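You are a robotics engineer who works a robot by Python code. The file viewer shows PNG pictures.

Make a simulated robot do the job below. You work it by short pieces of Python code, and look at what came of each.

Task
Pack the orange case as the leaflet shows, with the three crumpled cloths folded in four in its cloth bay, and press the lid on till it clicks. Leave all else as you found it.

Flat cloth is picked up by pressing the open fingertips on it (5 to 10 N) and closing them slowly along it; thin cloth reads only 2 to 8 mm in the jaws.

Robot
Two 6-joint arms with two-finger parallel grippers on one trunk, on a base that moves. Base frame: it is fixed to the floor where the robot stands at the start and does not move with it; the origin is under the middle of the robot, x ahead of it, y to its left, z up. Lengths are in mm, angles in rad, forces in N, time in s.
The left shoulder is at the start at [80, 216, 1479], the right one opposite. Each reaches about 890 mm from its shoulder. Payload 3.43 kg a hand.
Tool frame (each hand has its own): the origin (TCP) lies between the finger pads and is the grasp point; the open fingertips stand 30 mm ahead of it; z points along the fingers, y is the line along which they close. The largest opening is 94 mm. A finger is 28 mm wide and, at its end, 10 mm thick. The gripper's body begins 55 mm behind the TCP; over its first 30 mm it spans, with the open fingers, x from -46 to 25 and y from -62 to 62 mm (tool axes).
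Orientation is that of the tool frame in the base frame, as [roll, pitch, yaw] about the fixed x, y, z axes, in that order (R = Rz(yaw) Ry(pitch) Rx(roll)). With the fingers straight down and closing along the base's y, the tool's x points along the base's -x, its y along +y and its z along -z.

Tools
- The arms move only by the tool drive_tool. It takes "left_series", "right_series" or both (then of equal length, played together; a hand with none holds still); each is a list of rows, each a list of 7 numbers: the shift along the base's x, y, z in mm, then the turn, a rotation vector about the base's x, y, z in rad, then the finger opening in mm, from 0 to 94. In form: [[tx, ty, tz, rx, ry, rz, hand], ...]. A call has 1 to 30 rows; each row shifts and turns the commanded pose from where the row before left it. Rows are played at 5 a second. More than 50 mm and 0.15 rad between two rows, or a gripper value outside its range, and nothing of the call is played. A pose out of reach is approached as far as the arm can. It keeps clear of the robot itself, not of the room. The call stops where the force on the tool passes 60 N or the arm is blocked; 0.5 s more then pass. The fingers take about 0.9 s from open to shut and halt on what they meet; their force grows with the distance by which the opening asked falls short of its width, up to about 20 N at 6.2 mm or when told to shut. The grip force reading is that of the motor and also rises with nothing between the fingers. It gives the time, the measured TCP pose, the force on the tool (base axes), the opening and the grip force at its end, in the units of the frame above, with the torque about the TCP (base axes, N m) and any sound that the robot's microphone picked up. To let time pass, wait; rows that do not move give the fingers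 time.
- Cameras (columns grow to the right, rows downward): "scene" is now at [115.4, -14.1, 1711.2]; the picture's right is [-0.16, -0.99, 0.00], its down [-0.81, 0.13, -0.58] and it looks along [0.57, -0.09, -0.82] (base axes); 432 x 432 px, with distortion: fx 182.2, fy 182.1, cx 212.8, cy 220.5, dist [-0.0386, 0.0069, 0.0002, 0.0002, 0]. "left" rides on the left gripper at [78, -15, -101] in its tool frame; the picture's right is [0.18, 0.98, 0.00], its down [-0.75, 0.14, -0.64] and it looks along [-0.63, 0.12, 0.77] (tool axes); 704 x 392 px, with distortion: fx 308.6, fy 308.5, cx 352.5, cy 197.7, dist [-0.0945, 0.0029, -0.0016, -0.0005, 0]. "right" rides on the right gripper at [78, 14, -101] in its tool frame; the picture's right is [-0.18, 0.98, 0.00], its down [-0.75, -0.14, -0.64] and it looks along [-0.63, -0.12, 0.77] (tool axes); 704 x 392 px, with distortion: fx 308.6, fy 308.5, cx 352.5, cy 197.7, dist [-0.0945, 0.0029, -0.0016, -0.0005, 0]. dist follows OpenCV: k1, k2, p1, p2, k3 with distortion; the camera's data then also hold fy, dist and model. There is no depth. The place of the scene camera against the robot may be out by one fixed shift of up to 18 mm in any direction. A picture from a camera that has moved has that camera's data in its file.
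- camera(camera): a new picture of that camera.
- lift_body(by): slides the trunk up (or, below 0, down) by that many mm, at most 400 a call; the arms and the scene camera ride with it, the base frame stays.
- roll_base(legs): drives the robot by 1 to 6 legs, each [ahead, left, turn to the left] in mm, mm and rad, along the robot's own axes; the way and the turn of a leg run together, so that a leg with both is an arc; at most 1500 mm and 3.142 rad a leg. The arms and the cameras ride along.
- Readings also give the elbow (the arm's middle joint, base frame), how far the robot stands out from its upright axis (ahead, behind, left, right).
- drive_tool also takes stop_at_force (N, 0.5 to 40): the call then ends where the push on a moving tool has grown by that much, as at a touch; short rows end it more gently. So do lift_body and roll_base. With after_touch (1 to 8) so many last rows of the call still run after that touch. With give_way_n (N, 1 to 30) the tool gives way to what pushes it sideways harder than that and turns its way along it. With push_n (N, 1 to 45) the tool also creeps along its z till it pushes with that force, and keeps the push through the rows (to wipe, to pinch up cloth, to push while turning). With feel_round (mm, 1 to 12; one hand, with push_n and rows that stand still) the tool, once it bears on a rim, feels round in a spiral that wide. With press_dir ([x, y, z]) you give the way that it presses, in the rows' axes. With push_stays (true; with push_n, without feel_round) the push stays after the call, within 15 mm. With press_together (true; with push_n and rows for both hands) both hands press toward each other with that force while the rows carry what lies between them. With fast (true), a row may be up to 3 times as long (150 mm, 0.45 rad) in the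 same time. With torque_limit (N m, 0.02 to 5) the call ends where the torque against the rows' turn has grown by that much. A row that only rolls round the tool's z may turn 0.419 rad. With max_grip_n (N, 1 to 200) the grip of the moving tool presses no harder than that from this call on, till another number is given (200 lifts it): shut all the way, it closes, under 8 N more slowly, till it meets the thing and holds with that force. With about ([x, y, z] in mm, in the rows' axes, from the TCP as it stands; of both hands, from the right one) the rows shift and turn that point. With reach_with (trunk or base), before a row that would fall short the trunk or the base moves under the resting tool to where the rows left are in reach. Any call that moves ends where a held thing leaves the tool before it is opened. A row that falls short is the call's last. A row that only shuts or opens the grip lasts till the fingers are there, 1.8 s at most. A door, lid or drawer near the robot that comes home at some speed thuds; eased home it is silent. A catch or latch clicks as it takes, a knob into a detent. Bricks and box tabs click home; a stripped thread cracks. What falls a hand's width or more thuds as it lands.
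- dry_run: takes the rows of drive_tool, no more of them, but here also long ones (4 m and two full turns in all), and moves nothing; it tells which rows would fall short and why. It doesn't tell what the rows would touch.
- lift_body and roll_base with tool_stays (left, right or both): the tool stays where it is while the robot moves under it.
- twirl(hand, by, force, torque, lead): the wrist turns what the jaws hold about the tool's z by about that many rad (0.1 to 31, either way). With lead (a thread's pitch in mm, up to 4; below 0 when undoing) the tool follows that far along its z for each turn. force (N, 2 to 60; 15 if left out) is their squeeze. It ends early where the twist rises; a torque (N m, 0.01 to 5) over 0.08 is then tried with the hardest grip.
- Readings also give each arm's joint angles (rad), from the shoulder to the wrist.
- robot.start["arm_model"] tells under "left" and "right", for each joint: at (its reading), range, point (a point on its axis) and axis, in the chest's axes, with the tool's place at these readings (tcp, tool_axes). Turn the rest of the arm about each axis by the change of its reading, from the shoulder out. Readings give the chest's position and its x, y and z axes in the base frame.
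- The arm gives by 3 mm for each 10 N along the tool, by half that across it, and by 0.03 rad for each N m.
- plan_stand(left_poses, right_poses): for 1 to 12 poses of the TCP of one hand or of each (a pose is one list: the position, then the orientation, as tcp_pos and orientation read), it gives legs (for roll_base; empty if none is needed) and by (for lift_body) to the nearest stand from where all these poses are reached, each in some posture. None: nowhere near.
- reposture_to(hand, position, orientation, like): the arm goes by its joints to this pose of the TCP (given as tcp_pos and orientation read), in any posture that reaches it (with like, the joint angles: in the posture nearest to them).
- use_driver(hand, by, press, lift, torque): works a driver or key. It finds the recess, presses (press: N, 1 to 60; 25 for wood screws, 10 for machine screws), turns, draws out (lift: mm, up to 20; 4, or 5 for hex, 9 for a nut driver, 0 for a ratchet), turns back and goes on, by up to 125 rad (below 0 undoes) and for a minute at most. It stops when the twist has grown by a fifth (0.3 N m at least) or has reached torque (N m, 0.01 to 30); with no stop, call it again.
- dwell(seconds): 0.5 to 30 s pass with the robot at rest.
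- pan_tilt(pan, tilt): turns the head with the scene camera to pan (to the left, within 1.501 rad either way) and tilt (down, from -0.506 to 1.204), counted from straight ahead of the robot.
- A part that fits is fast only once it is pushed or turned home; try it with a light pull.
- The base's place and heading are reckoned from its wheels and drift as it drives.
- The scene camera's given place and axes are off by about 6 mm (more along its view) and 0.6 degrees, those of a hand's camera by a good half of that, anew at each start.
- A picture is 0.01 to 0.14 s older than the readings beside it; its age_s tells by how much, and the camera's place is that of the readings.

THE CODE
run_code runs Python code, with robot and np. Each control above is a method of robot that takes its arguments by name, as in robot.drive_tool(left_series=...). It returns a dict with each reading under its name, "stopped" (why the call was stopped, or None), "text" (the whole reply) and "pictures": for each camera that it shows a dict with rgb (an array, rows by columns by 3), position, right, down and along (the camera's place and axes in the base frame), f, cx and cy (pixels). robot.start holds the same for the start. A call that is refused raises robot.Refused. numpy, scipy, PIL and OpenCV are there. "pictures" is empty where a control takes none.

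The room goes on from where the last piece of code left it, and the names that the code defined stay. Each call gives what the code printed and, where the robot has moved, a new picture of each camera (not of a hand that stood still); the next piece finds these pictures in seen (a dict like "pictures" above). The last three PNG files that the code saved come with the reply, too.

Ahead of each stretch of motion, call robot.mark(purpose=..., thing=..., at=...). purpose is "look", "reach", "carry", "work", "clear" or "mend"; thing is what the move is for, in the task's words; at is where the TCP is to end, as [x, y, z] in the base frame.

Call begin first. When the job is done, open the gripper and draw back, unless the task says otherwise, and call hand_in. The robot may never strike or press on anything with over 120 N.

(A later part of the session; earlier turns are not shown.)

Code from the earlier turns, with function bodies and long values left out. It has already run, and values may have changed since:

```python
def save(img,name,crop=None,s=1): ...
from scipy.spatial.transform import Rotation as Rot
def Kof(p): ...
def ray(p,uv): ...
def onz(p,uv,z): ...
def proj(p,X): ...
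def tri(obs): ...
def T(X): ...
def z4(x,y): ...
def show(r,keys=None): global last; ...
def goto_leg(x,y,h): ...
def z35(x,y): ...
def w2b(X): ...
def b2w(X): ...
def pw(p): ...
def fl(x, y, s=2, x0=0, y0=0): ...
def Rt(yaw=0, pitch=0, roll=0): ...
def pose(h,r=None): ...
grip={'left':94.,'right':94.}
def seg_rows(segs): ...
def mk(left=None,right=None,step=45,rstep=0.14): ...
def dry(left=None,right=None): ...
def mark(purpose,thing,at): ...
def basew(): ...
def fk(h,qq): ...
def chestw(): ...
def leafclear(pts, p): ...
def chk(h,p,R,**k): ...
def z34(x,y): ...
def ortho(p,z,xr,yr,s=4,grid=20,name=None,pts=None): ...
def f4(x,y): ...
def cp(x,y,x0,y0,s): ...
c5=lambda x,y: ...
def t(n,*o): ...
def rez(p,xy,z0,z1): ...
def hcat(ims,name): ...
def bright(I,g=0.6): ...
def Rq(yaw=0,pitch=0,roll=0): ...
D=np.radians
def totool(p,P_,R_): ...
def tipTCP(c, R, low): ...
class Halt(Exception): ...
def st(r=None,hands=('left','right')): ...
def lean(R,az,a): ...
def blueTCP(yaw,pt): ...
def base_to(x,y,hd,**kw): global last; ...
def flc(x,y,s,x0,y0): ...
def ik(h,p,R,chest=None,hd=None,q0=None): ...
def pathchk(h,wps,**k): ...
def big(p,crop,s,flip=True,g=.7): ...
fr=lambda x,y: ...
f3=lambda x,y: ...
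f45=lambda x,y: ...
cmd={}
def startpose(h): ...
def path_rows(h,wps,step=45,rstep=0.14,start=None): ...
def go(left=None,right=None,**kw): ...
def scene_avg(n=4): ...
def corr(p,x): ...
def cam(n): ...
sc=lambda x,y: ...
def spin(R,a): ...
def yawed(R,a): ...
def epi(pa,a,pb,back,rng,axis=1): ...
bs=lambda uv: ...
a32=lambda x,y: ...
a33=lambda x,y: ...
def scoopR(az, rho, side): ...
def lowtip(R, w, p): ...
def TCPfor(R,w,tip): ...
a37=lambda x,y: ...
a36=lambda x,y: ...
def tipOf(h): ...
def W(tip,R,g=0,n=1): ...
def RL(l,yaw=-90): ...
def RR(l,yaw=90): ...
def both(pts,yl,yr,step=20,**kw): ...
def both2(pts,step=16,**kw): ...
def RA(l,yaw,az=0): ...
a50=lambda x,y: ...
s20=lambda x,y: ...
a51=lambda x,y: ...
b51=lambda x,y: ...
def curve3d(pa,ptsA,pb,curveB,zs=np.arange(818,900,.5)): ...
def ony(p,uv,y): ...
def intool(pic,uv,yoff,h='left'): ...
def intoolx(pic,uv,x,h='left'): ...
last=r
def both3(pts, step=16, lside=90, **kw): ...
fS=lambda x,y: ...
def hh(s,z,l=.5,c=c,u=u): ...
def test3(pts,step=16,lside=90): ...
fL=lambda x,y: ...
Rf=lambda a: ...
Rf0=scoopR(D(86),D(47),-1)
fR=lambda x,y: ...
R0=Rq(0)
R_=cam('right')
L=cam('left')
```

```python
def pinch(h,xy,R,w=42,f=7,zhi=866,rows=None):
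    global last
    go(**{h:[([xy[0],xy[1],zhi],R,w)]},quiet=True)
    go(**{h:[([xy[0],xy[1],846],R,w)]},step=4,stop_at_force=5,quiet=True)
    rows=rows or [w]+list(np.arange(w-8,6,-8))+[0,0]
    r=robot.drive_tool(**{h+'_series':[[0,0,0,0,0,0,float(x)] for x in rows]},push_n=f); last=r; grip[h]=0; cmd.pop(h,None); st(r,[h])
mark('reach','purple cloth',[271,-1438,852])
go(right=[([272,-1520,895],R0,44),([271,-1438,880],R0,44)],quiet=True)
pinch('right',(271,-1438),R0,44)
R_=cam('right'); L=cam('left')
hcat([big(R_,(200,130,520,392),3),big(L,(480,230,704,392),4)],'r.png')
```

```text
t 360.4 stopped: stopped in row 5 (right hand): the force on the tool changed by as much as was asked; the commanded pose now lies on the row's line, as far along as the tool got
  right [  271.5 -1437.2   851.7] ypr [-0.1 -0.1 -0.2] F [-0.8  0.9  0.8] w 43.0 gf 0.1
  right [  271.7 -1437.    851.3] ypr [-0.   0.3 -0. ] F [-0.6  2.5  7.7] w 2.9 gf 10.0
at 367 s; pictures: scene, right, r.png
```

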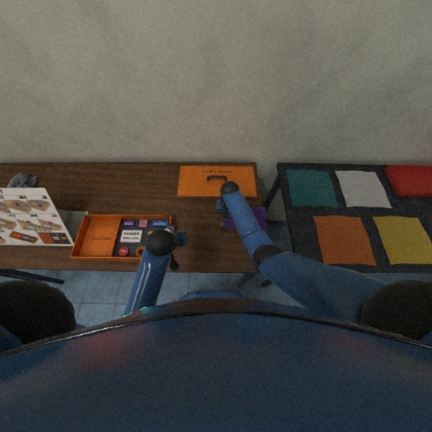

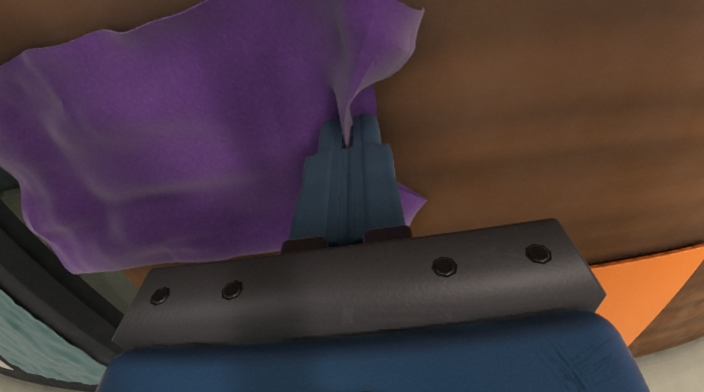

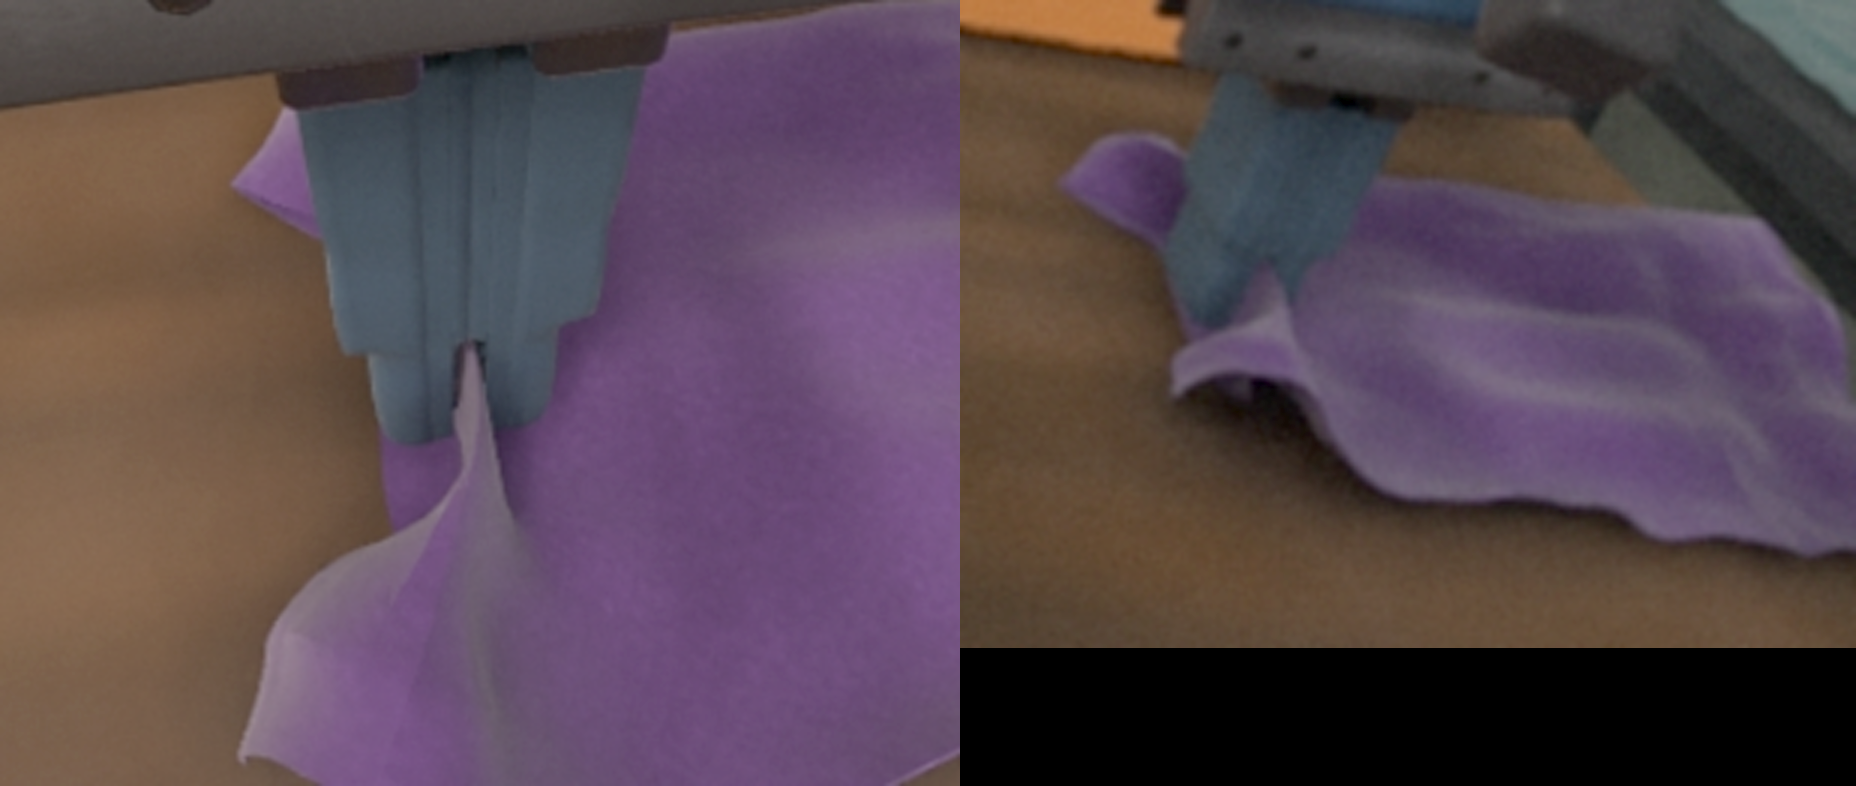

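```python
mark('mend','purple cloth',[271,-1438,880])
r=robot.drive_tool(right_series=[[0,0,0.5,0,0,0,12],[0,0,0,0,0,0,22],[0,0,0,0,0,0,33],[0,0,0,0,0,0,44],[0,0,0,0,0,0,44],[0,0,0,0,0,0,44],[0,0,15,0,0,0,44],[0,-15,25,0,0,0,44]]); last=r; grip['right']=44; cmd.pop('right',None); st(r,['right'])
R_=cam('right'); L=cam('left')
bright(ortho(L,826,(170,360),(-1690,-1380),s=4,grid=20),.6).save('l.png')
def Rxw(a): return Rot.from_euler('x',D(a)).as_matrix()
for az,rho,side in [(40,68,-1),(40,68,1),(55,66,-1),(55,66,1)]:
    R0_=scoopR(D(az),D(rho),side); print(az,rho,side)
    chk('right',TCPfor(R0_,40,[280,-1644,800]),R0_)
    for a,tp in [(-50,[275,-1600,930]),(-110,[275,-1430,845])]:
        Ra=Rxw(a)@R0_; w_=W(tp,Ra); print('  z',Ra[:,2].round(2),'x',Ra[:,0].round(2),end=' '); chk('right',w_[0],Ra)
```

```text
right [  264.4 -1451.5   887.5] ypr [-0.   0.2 -0.3] F [-0.6  0.7  0.2] w 44.3 gf 0.2
40 68 -1
right [  264.4 -1657.1   829.8] err 0.0 [0.55, 0.16, 0.0, 0.93, 1.35, -1.12, -0.37] elbow [ -107.  -1642.   1086.5] leaf 951
  z [ 0.7  0.1 -0.7] x [-0.6  0.5 -0.6] right [  253.7 -1602.9   950.9] err 0.0 [0.1, -0.17, 0.0, 1.91, 0.2, -0.97, 0.33] elbow [ -209.6 -1591.4  1075.1] leaf 890
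  z [ 0.7 -0.6 -0.4] x [-0.6 -0.3 -0.7] right [  253.7 -1413.3   858. ] err 0.0 [-0.78, 0.28, 0.0, 0.9, -1.19, -1.3, 1.23] elbow [  -90.  -1497.2  1100.9] leaf 588
40 68 1
right [  264.4 -1657.1   829.8] err 55.5 [0.46, 0.04, 0.0, 1.27, 1.04, -1.04, -2.98] elbow [ -139.  -1617.1  1078.3] leaf 951
  z [ 0.7  0.1 -0.7] x [ 0.6 -0.5  0.6] right [  253.7 -1602.9   950.9] err 0.0 [0.1, -0.17, 0.0, 1.91, 0.2, -0.97, -2.81] elbow [ -209.5 -1591.4  1075.1] leaf 890
  z [ 0.7 -0.6 -0.4] x [0.6 0.3 0.7] right [  253.7 -1413.3   858. ] err 0.0 [-0.78, 0.28, 0.0, 0.9, -1.19, -1.3, -1.91] elbow [  -89.9 -1497.1  1101. ] leaf 588
55 66 -1
right [  268.9 -1659.8   830.5] err 0.0 [0.57, 0.35, 0.0, 0.67, 1.23, -1.32, -0.5] elbow [  -50.9 -1679.1  1111.6] leaf 954
  z [ 0.5  0.2 -0.8] x [-0.8  0.4 -0.4] right [  259.3 -1605.1   955. ] err 0.0 [0.14, -0.03, 0.0, 1.88, 0.25, -1.32, 0.2] elbow [ -160.9 -1597.1  1075.3] leaf 892
  z [ 0.5 -0.6 -0.6] x [-0.8 -0.2 -0.5] right [  259.3 -1410.9   861.9] err 0.0 [-0.74, 0.4, 0.0, 0.83, -0.98, -1.43, 1.03] elbow [  -58.5 -1474.9  1119. ] leaf 566
55 66 1
right [  268.9 -1659.8   830.5] err 74.9 [0.47, 0.15, 0.0, 1.21, 0.96, -1.26, -2.98] elbow [ -106.8 -1633.6  1085.5] leaf 954
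  z [ 0.5  0.2 -0.8] x [ 0.8 -0.4  0.4] right [  259.3 -1605.1   955. ] err 0.0 [0.14, -0.03, 0.0, 1.88, 0.25, -1.32, -2.94] elbow [ -160.8 -1597.1  1075.3] leaf 892
  z [ 0.5 -0.6 -0.6] x [0.8 0.2 0.5] right [  259.3 -1410.9   861.9] err 0.0 [-0.74, 0.4, 0.0, 0.83, -0.98, -1.43, -2.11] elbow [  -58.3 -1474.9  1119.1] leaf 566
at 370 s; pictures: scene, right, l.png
```

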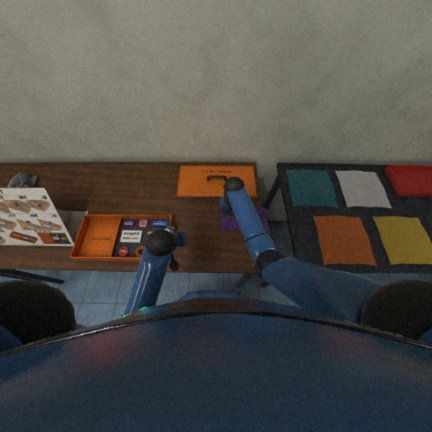

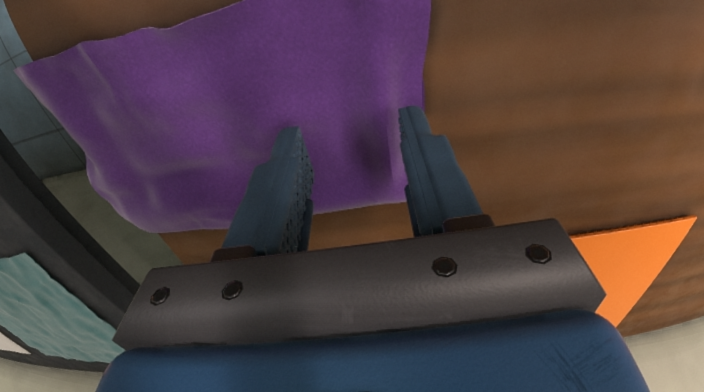

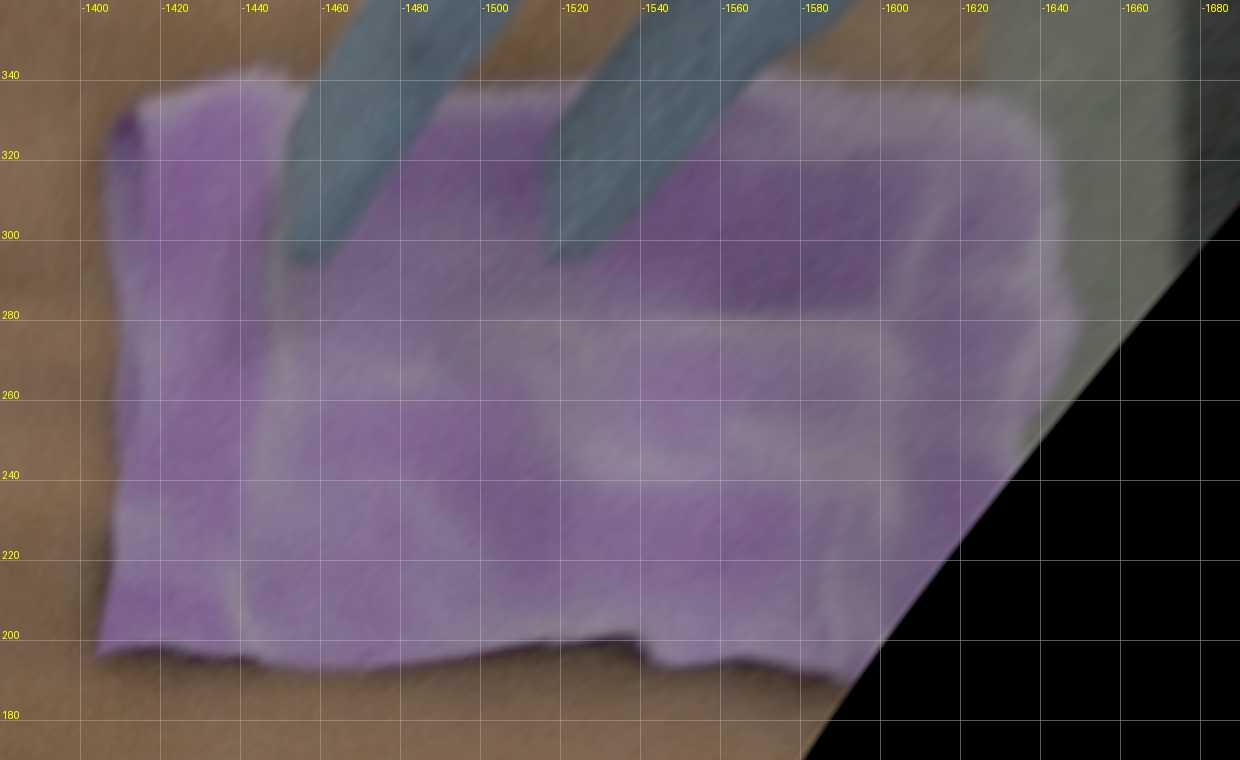

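```python
S=scene_avg(6)
hcat([big(R_,(0,180,160,392),4,flip=False,g=.5),big(S,(265,155,345,280),7,flip=False,g=.5)],'r.png')
```

```text
at 370 s; pictures: r.png
```

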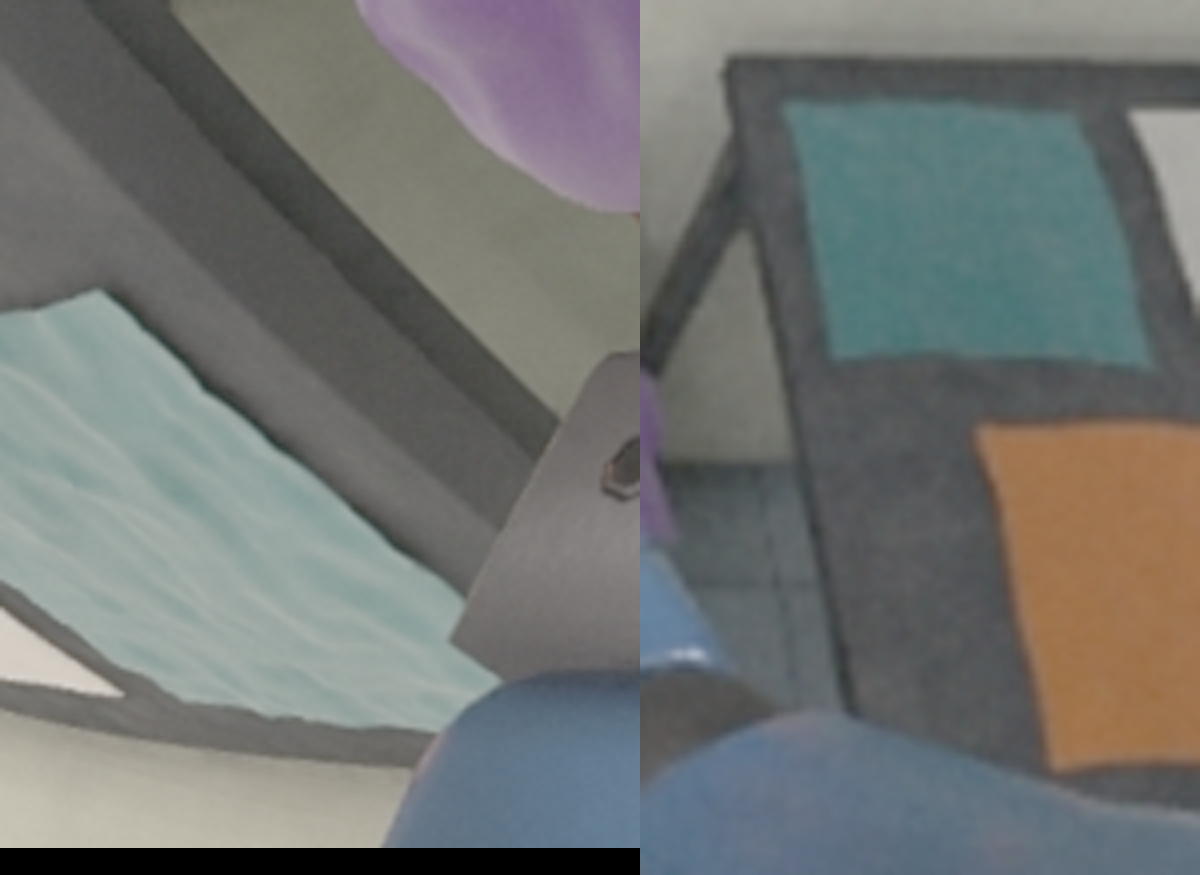

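```python
X=t('teal',(R_,cp(100,290,0,180,4)),(S,cp(830-640,360,265,155,7)))
for q in [(5,55),(250,330),(480,525)]: print(np.round(onz(R_,cp(*q,0,180,4),X[2]-3)))
```

```text
teal [  332.1 -1786.4   827.9] [0. 0.]
[  267. -1747.   825.]
[  354. -1755.   825.]
[  442. -1754.   825.]
at 370 s; pictures: none, as the robot has not moved
```

```python
def blackclear(p,R):
    # lowest point of the gripper's body over the black table / our table
    pts=np.array([[x,y,z] for x in (-46,25) for y in (-62,62) for z in np.linspace(-55,-140,18)]+[[x,y,-101+dz] for x in (60,100) for y in (-30,35) for dz in (-20,20)])@R.T+p
    b=pts[pts[:,1]<-1745]; o=pts[(pts[:,1]>-1636)&(pts[:,0]>-5)]
    return (round(b[:,2].min()-825) if len(b) else None, round(o[:,2].min()-822) if len(o) else None)
for az,rho in [(90,62),(80,62),(70,62),(80,66)]:
    R0_=scoopR(D(az),D(rho),-1); print(az,rho)
    for tp in ([272,-1662,806],[275,-1637,802]):
        p=TCPfor(R0_,94,tp); print(blackclear(p,R0_),end=' '); chk('right',p,R0_)
bright(ortho(R_,822,(170,360),(-1690,-1500),s=4,grid=20),.6).save('o.png')
```

```text
90 62
(10, None) right [  272.  -1666.4   861.6] err 19.1 [0.51, 0.73, 0.0, 0.22, 0.88, -1.57, -0.78] elbow [   48.3 -1723.4  1192.3] leaf 959
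(18, None) right [  275.  -1641.4   857.6] err 16.4 [0.46, 0.71, 0.0, 0.22, 0.91, -1.55, -0.77] elbow [   51.1 -1711.1  1188.8] leaf 935
80 62
(8, None) right [  271.2 -1666.4   861.6] err 4.2 [0.53, 0.7, 0.0, 0.22, 0.97, -1.51, -0.73] elbow [   38.6 -1726.   1184.7] leaf 959
(15, None) right [  274.2 -1641.4   857.6] err 1.4 [0.49, 0.68, 0.0, 0.22, 1.0, -1.49, -0.72] elbow [   41.5 -1713.6  1181.1] leaf 935
70 62
(8, None) right [  270.5 -1666.2   861.6] err 0.0 [0.55, 0.46, 0.0, 0.65, 1.05, -1.52, -0.49] elbow [  -20.5 -1695.6  1130.9] leaf 959
(13, None) right [  273.5 -1641.2   857.6] err 0.0 [0.5, 0.42, 0.0, 0.7, 1.07, -1.49, -0.46] elbow [  -26.1 -1681.3  1123.6] leaf 934
80 66
(2, None) right [  270.6 -1670.2   861.1] err 12.5 [0.55, 0.69, 0.0, 0.22, 1.01, -1.54, -0.75] elbow [   33.9 -1728.7  1182.1] leaf 963
(6, None) right [  273.6 -1645.2   857.1] err 9.6 [0.51, 0.67, 0.0, 0.22, 1.04, -1.51, -0.74] elbow [   36.8 -1716.5  1178.4] leaf 938
at 370 s; pictures: o.png
```

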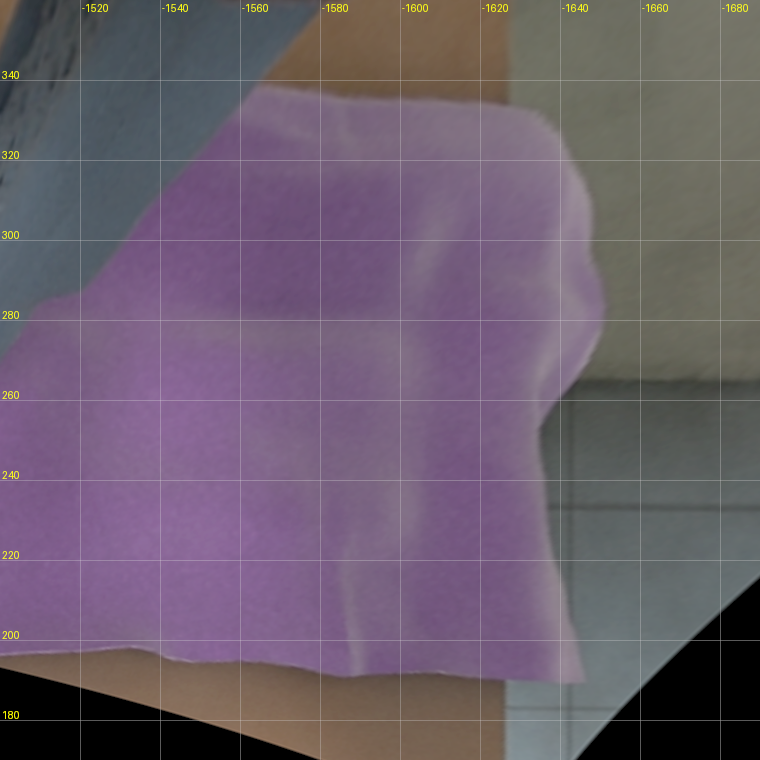

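```python
Rg=scoopR(D(72),D(62),-1)
wr=[W([268,-1560,890],RA(.3,-5,80),70),(TCPfor(scoopR(D(75),D(48),-1),94,[268,-1668,862]),scoopR(D(75),D(48),-1),94),(TCPfor(Rg,94,[268,-1672,832]),Rg,94),(TCPfor(Rg,94,[270,-1671,814]),Rg,94)]
print([blackclear(w_[0],w_[1]) for w_ in wr])
mark('reach','purple cloth',TCPfor(Rg,94,[275,-1637,803]))
go(right=wr,step=22)
R_=cam('right'); hcat([big(R_,(200,60,620,392),3)],'r.png')
```

```text
[(None, 163), (83, None), (34, None), (16, None)]
  right [  269.5 -1675.6   870.6] ypr [-17.7   0.2  62.3] F [-2.7 -0.9  2.2] w 94.0 gf 0.0
at 373 s; pictures: scene, right, r.png
```

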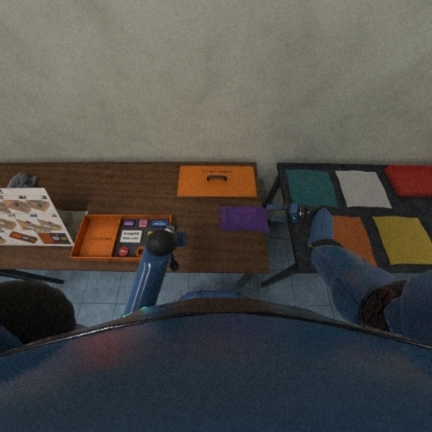

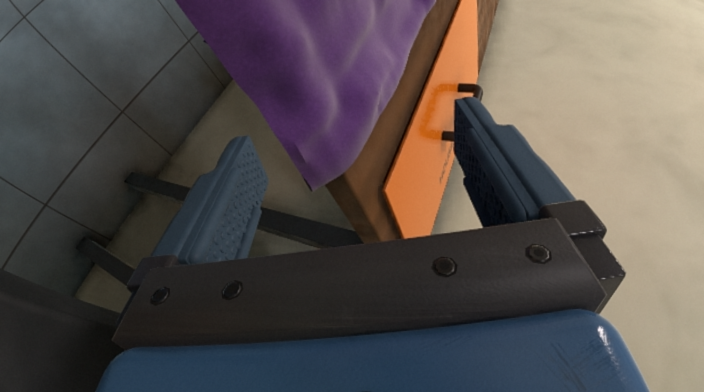

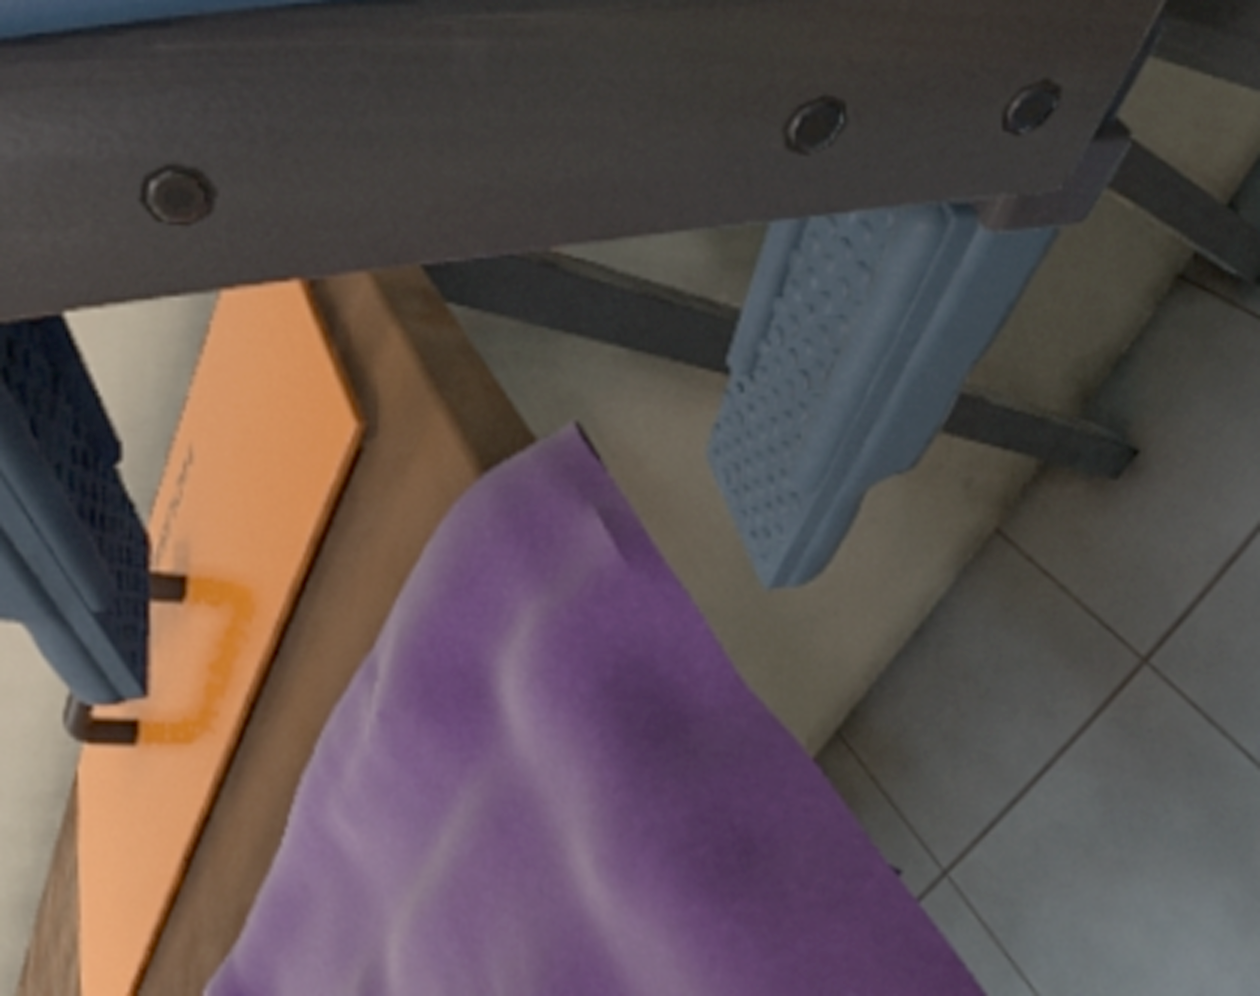

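```python
fR=lambda x,y: fl(x,y,3,200,60)
for q in [(577,422),(660,560),(740,675),(815,762),(898,872),(985,994)]: print(q,[np.round(onz(R_,fR(*q),z)).tolist() for z in (822,816,810,804)])
print('edge',np.round(onz(R_,fR(480,472),819)),np.round(onz(R_,fR(372,280),819)))
p,Rr=pose('right'); lt=lowtip(Rr,94,p)
for q,uv in ((lt+14*Rr[:,0],(772,587)),(lt-14*Rr[:,0],(708,455))): print(q,np.round(onz(R_,fR(*uv),q[2]),1))
```

```text
(577, 422) [[309.0, -1661.0, 822.0], [317.0, -1657.0, 816.0], [324.0, -1654.0, 810.0], [332.0, -1650.0, 804.0]]
(660, 560) [[271.0, -1658.0, 822.0], [276.0, -1654.0, 816.0], [282.0, -1650.0, 810.0], [288.0, -1645.0, 804.0]]
(740, 675) [[245.0, -1657.0, 822.0], [249.0, -1653.0, 816.0], [253.0, -1649.0, 810.0], [257.0, -1645.0, 804.0]]
(815, 762) [[227.0, -1659.0, 822.0], [231.0, -1655.0, 816.0], [234.0, -1651.0, 810.0], [237.0, -1647.0, 804.0]]
(898, 872) [[210.0, -1659.0, 822.0], [212.0, -1655.0, 816.0], [214.0, -1651.0, 810.0], [217.0, -1647.0, 804.0]]
(985, 994) [[194.0, -1659.0, 822.0], [195.0, -1655.0, 816.0], [197.0, -1651.0, 810.0], [198.0, -1647.0, 804.0]]
edge [  337. -1629.   819.] [  446. -1629.   819.]
[  257.7 -1666.8   815. ] [  254.4 -1667.    815. ]
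[  284.4 -1675.4   815.1] [  280.6 -1674.3   815.1]
at 373 s; pictures: none, as the robot has not moved
```

```python
Rg2=scoopR(D(72),D(59),-1)
wr=[(TCPfor(Rg,94,[271,-1668,807]),Rg,94),(TCPfor(Rg,94,[277,-1637,794]),Rg,94,1)]
print([blackclear(w_[0],w_[1]) for w_ in wr])
go(right=wr,step=9)
R_=cam('right'); a=big(R_,(260,100,560,392),3)
ws=[86,78,70,62,54,46,38]; tips=np.array([[277,-1637.5,798],[277,-1638,802],[277,-1639,806],[277,-1640,810],[277,-1640.5,814],[277,-1640.5,818],[277,-1640,822]])
wr=[]
for i,(w_,tp) in enumerate(zip(ws,tips)):
    Ri=scoopR(D(72),D(62-3*(i+1)/7),-1); wr.append((TCPfor(Ri,w_,tp),Ri,ws[min(i+1,6)],1))
print([blackclear(w_[0],w_[1]) for w_ in wr])
hcat([a],'r.png')
```

```text
[(9, None), (5, None)]
  right [  275.  -1640.1   849.2] ypr [-18.2  -0.2  61.7] F [-1.4  0.4  0.3] w 94.0 gf 0.1
[(6, None), (5, None), (6, None), (5, None), (4, None), (5, None), (6, None)]
at 375 s; pictures: scene, right, r.png
```

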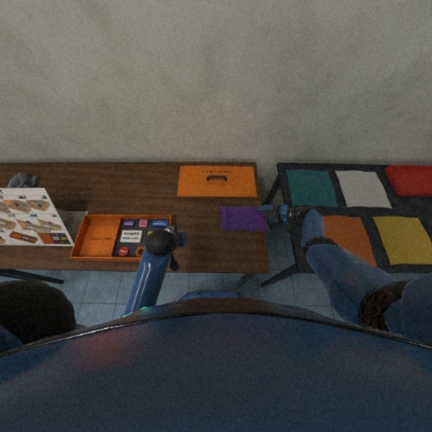

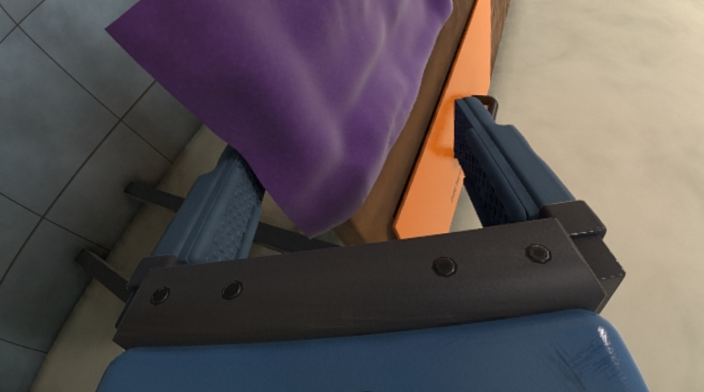

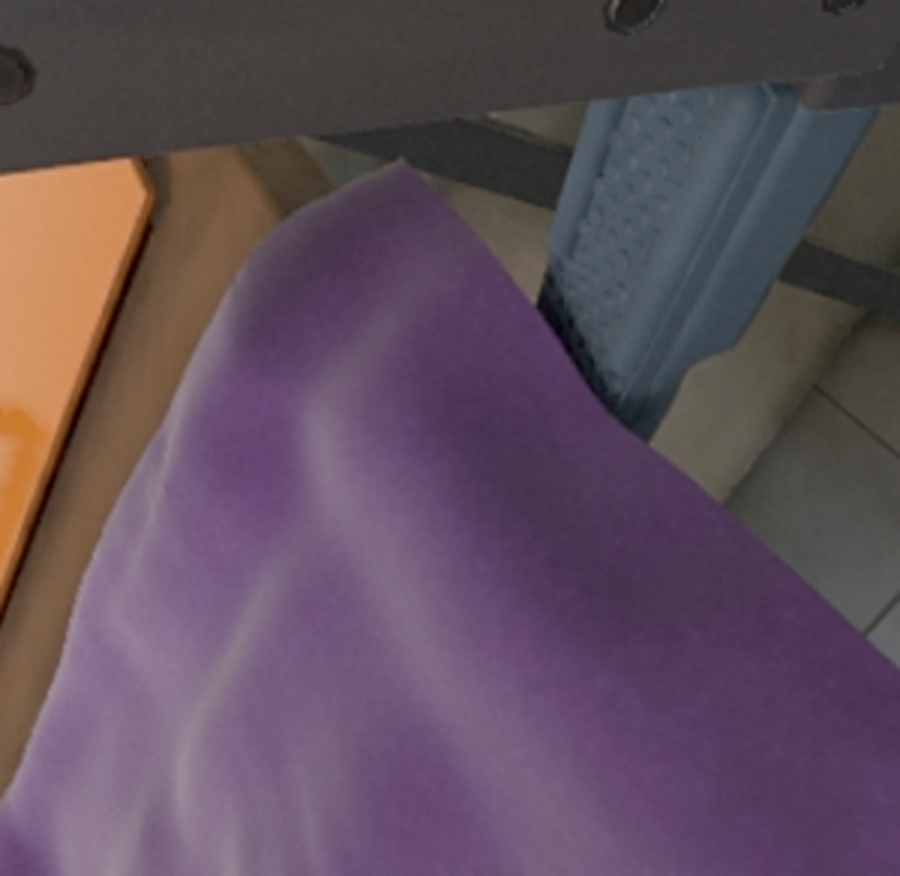

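```python
fR=lambda x,y: fl(x,y,3,260,100)
for q in [(402,158),(538,308),(600,398),(650,442),(725,503),(898,668)]: print(q,[np.round(onz(R_,fR(*q),z)).tolist() for z in (816,810,804,798,792)])
print([np.round(onz(R_,(106,29),z)).tolist() for z in (816,810,804,798)])
```

```text
(402, 158) [[312.0, -1656.0, 816.0], [321.0, -1653.0, 810.0], [329.0, -1651.0, 804.0], [338.0, -1649.0, 798.0], [347.0, -1646.0, 792.0]]
(538, 308) [[265.0, -1654.0, 816.0], [271.0, -1651.0, 810.0], [277.0, -1649.0, 804.0], [282.0, -1646.0, 798.0], [288.0, -1644.0, 792.0]]
(600, 398) [[248.0, -1651.0, 816.0], [253.0, -1648.0, 810.0], [257.0, -1646.0, 804.0], [262.0, -1643.0, 798.0], [267.0, -1640.0, 792.0]]
(650, 442) [[239.0, -1652.0, 816.0], [243.0, -1649.0, 810.0], [247.0, -1647.0, 804.0], [251.0, -1644.0, 798.0], [254.0, -1641.0, 792.0]]
(725, 503) [[227.0, -1653.0, 816.0], [230.0, -1651.0, 810.0], [233.0, -1648.0, 804.0], [236.0, -1646.0, 798.0], [239.0, -1643.0, 792.0]]
(898, 668) [[203.0, -1654.0, 816.0], [205.0, -1652.0, 810.0], [206.0, -1649.0, 804.0], [208.0, -1647.0, 798.0], [210.0, -1644.0, 792.0]]
[[190.0, -1654.0, 816.0], [191.0, -1652.0, 810.0], [192.0, -1650.0, 804.0], [193.0, -1647.0, 798.0]]
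at 375 s; pictures: none, as the robot has not moved
```

```python
go(right=[(None,None,86,1)]+wr,step=12)
R_=cam('right'); hcat([big(R_,(260,100,560,392),3.4)],'r.png')
```

```text
right [  272.3 -1655.6   853.5] ypr [-18.    0.2  59.1] F [-1.1  1.2 -1. ] w 38.0 gf 0.0
at 377 s; pictures: scene, right, r.png
```

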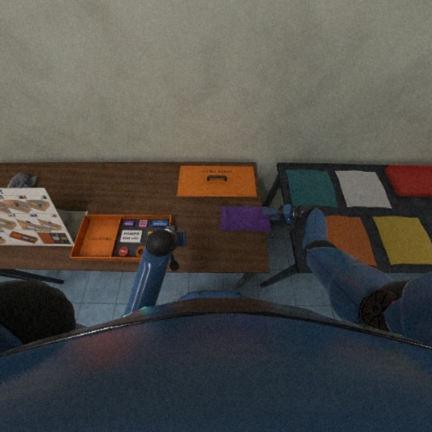

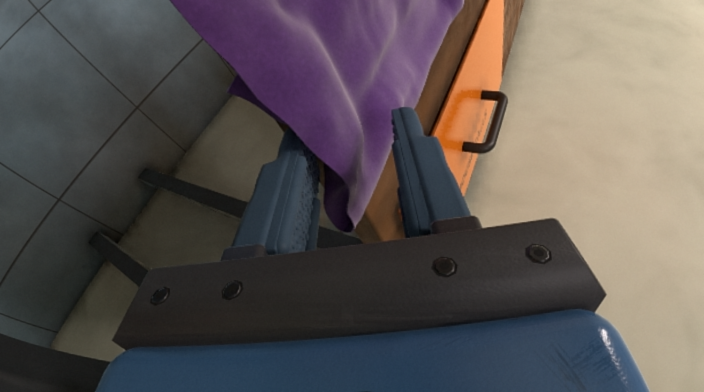

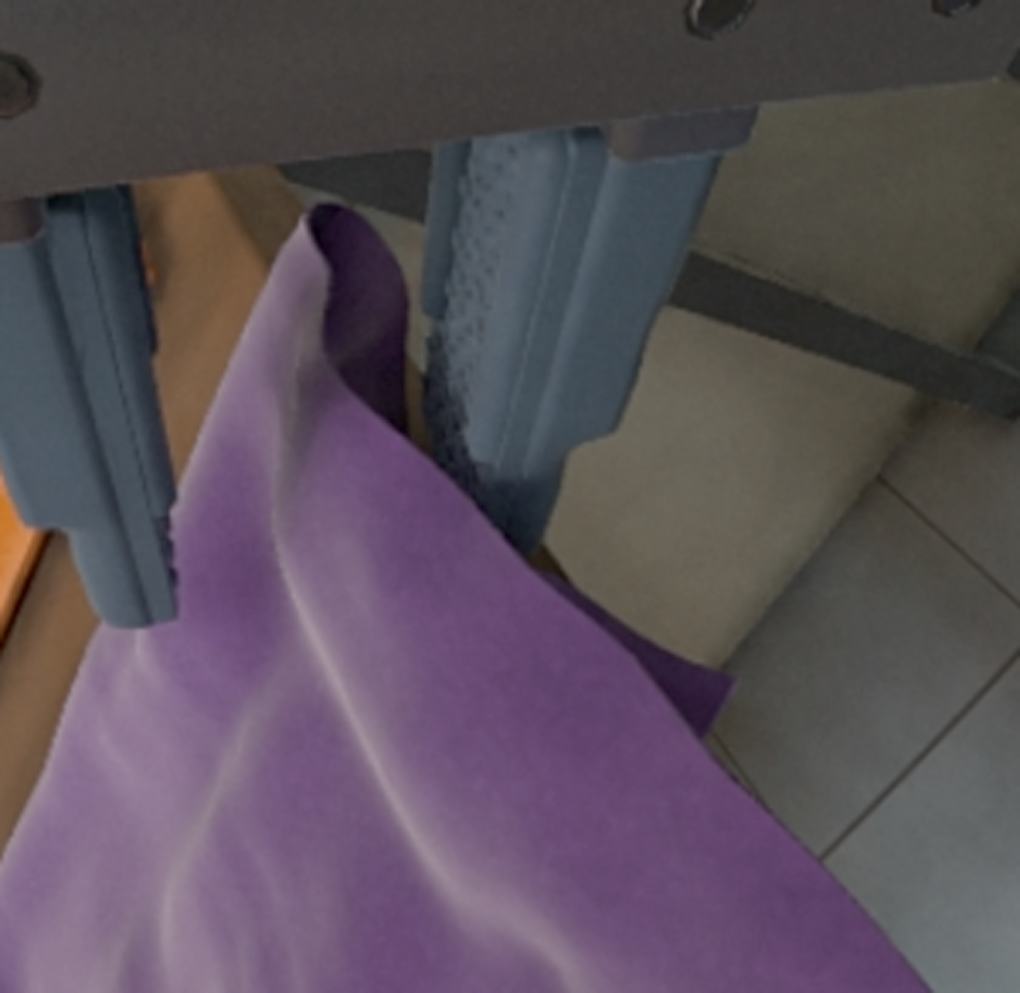

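```python
fR=lambda x,y: fl(x,y,3.4,260,100)
for q in [(733,680),(640,640),(545,572),(407,430),(405,300),(335,205),(530,560),(407,435)]: print(q,[np.round(onz(R_,fR(*q),z)).tolist() for z in (828,822,816,810)])
p,Rr=pose('right'); lt=lowtip(Rr,38,p); print(lt+14*Rr[:,0],lt-14*Rr[:,0])
hcat([big(R_,(360,190,490,330),7,g=.35)],'r.png')
```

```text
(733, 680) [[220.0, -1659.0, 828.0], [223.0, -1656.0, 822.0], [226.0, -1652.0, 816.0], [229.0, -1649.0, 810.0]]
(640, 640) [[231.0, -1653.0, 828.0], [235.0, -1650.0, 822.0], [238.0, -1646.0, 816.0], [242.0, -1642.0, 810.0]]
(545, 572) [[246.0, -1648.0, 828.0], [251.0, -1644.0, 822.0], [256.0, -1641.0, 816.0], [260.0, -1637.0, 810.0]]
(407, 430) [[280.0, -1643.0, 828.0], [288.0, -1639.0, 822.0], [295.0, -1634.0, 816.0], [302.0, -1630.0, 810.0]]
(405, 300) [[296.0, -1656.0, 828.0], [304.0, -1653.0, 822.0], [312.0, -1649.0, 816.0], [320.0, -1646.0, 810.0]]
(335, 205) [[327.0, -1657.0, 828.0], [338.0, -1653.0, 822.0], [348.0, -1650.0, 816.0], [358.0, -1647.0, 810.0]]
(530, 560) [[249.0, -1648.0, 828.0], [254.0, -1644.0, 822.0], [259.0, -1640.0, 816.0], [264.0, -1636.0, 810.0]]
(407, 435) [[280.0, -1642.0, 828.0], [287.0, -1638.0, 822.0], [294.0, -1634.0, 816.0], [301.0, -1630.0, 810.0]]
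[  264.  -1636.1   821.8] [  290.6 -1644.8   821.8]
at 377 s; pictures: r.png
```

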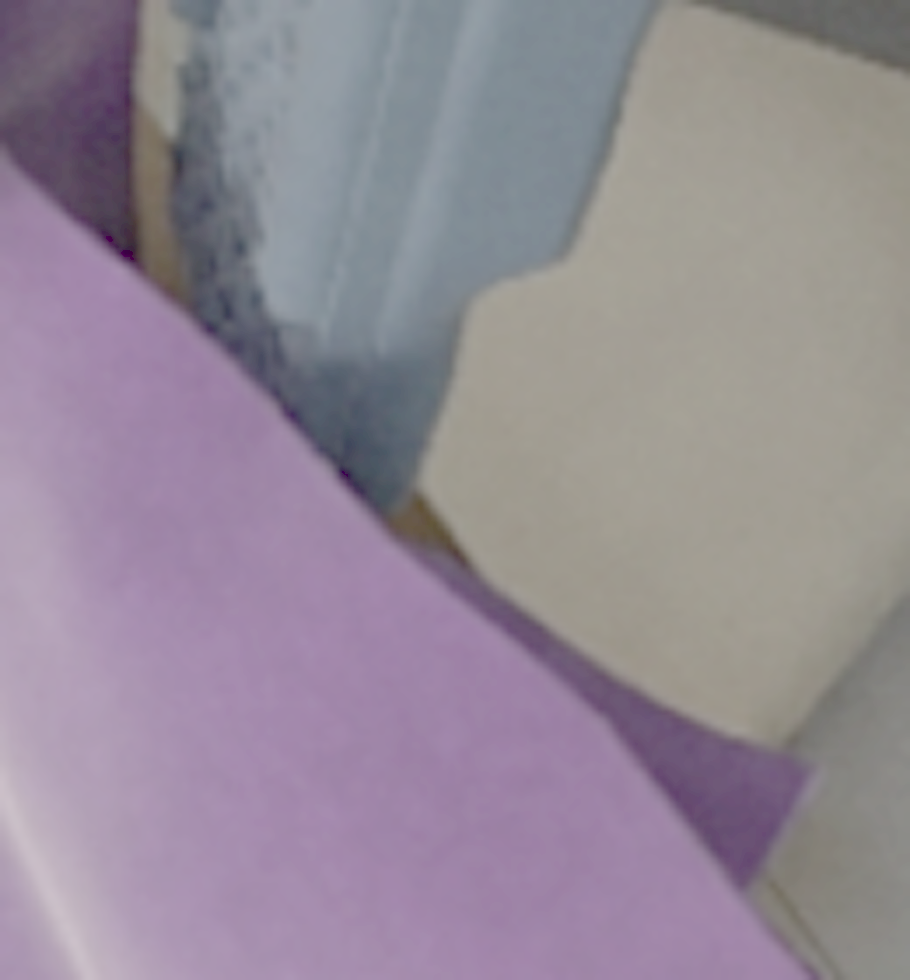

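```python
def sR(az,rho): return scoopR(D(az),D(rho),-1)
def lt_(R,w,tip):  # TCP from the inner tip edge of the right-hand-side (trailing) finger
    s=-np.sign(R[1,1]); return np.array(tip,float)-30*R[:,2]-s*w/2*R[:,1]
mark('reach','purple cloth',[275,-1578,852])
wr=[(lt_(sR(76,56),38,[277,-1638,831]),sR(76,56),40),(lt_(sR(84,46),44,[276,-1621,831]),sR(84,46),46),(lt_(sR(90,30),46,[275,-1619,828.5]),sR(90,30),46),(lt_(sR(90,15),46,[275,-1619,826]),sR(90,15),46)]
go(right=wr,step=8,rstep=.1)
R_=cam('right'); L=cam('left'); hcat([big(R_,(220,100,520,392),3),big(L,(560,230,704,392),6)],'r.png')
```

```text
right [  275.1 -1603.6   861.1] ypr [-0.  -0.2 14.7] F [-2.9 -0.3  0.6] w 46.0 gf 0.1
at 380 s; pictures: scene, right, r.png
```

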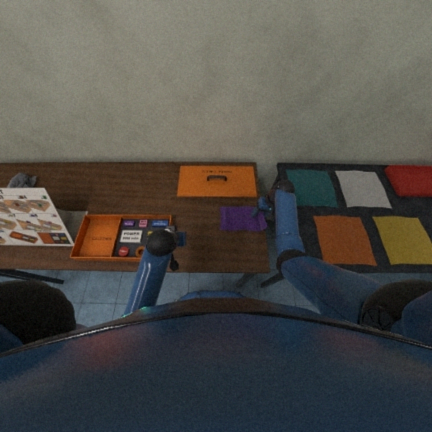

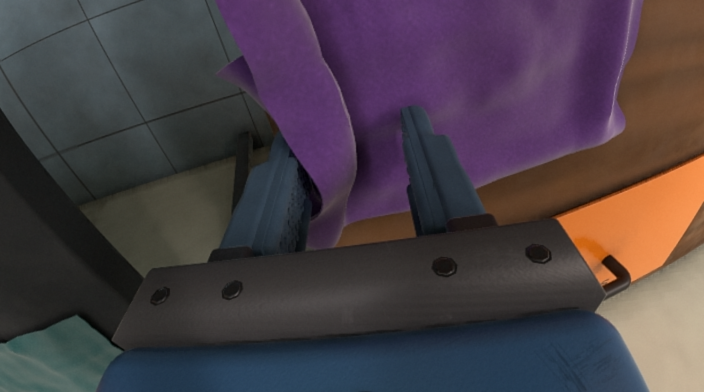

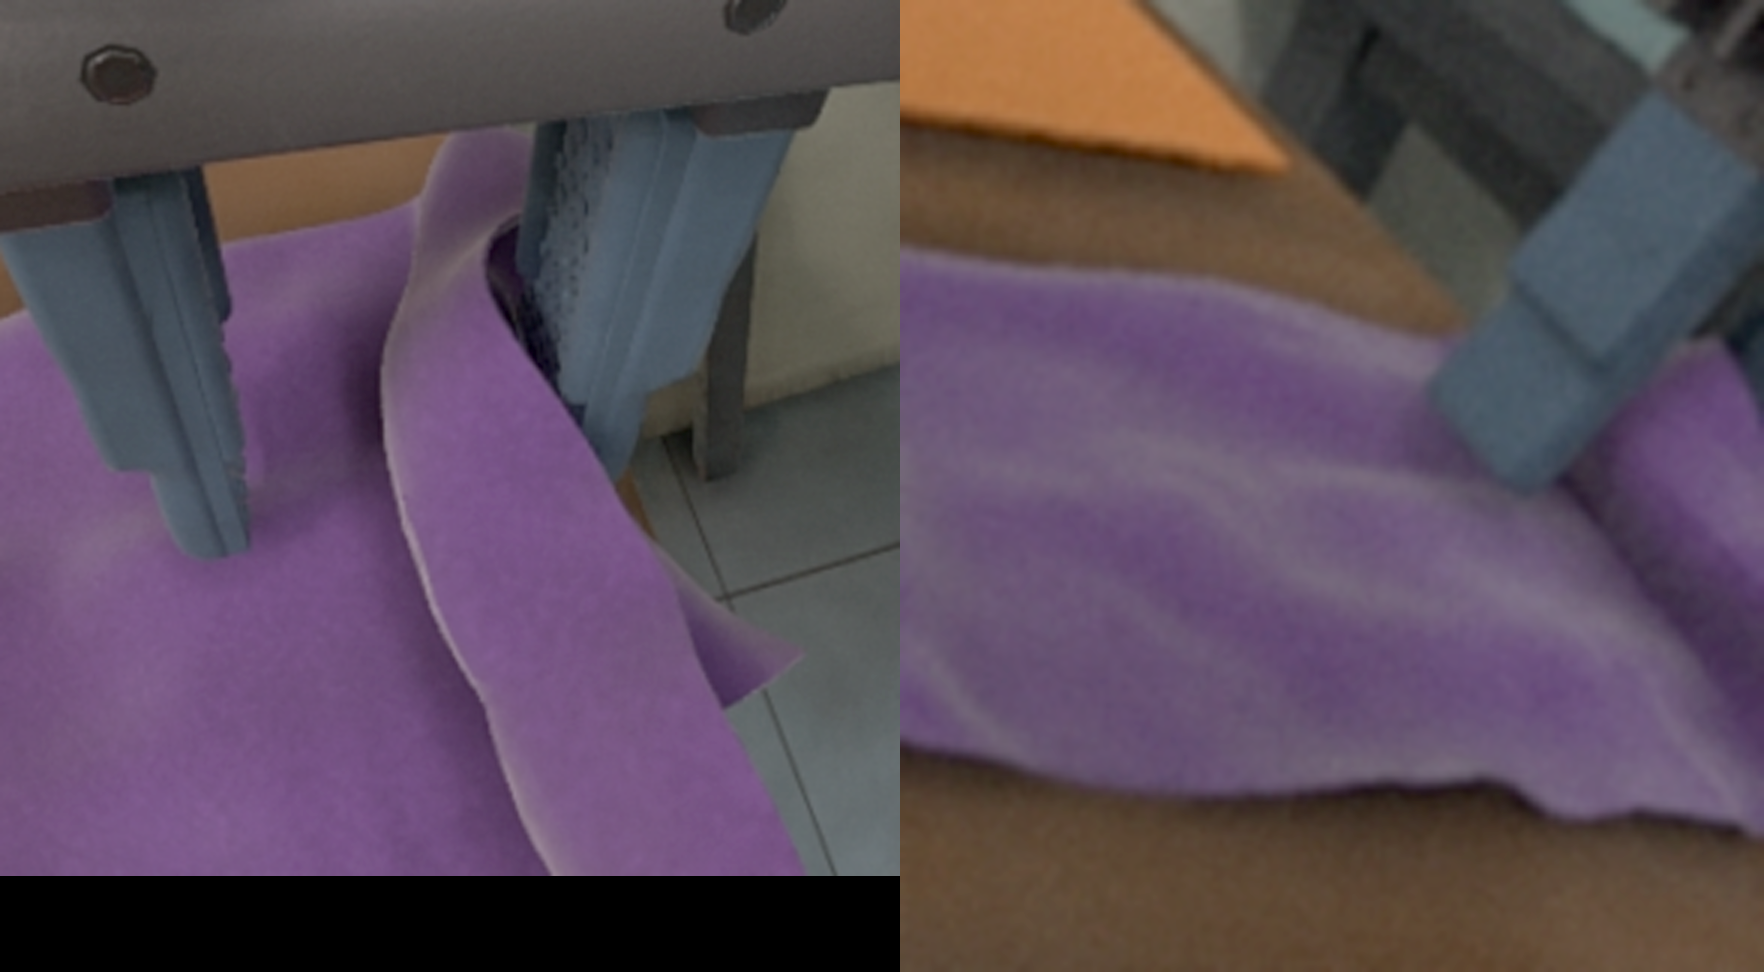

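```python
Rp=sR(90,10); ws=[40,34,28,22,16,10,6]
wr=[(None,None,40,1)]+[(lt_(Rp,w_,[275,-1617,825.5]),Rp,(ws+[0,0])[i+1] if i<5 else 0,1) for i,w_ in enumerate(ws)]+[(None,None,0,3)]
go(right=wr,step=12)
R_=cam('right'); L=cam('left'); hcat([big(R_,(220,100,520,392),3),big(L,(560,230,704,392),6)],'r.png')
```

```text
right [  275.2 -1619.9   855.3] ypr [-0.  -0.  10.2] F [-2.9  2.5  0.4] w 8.1 gf 12.7
at 382 s; pictures: scene, right, r.png
```

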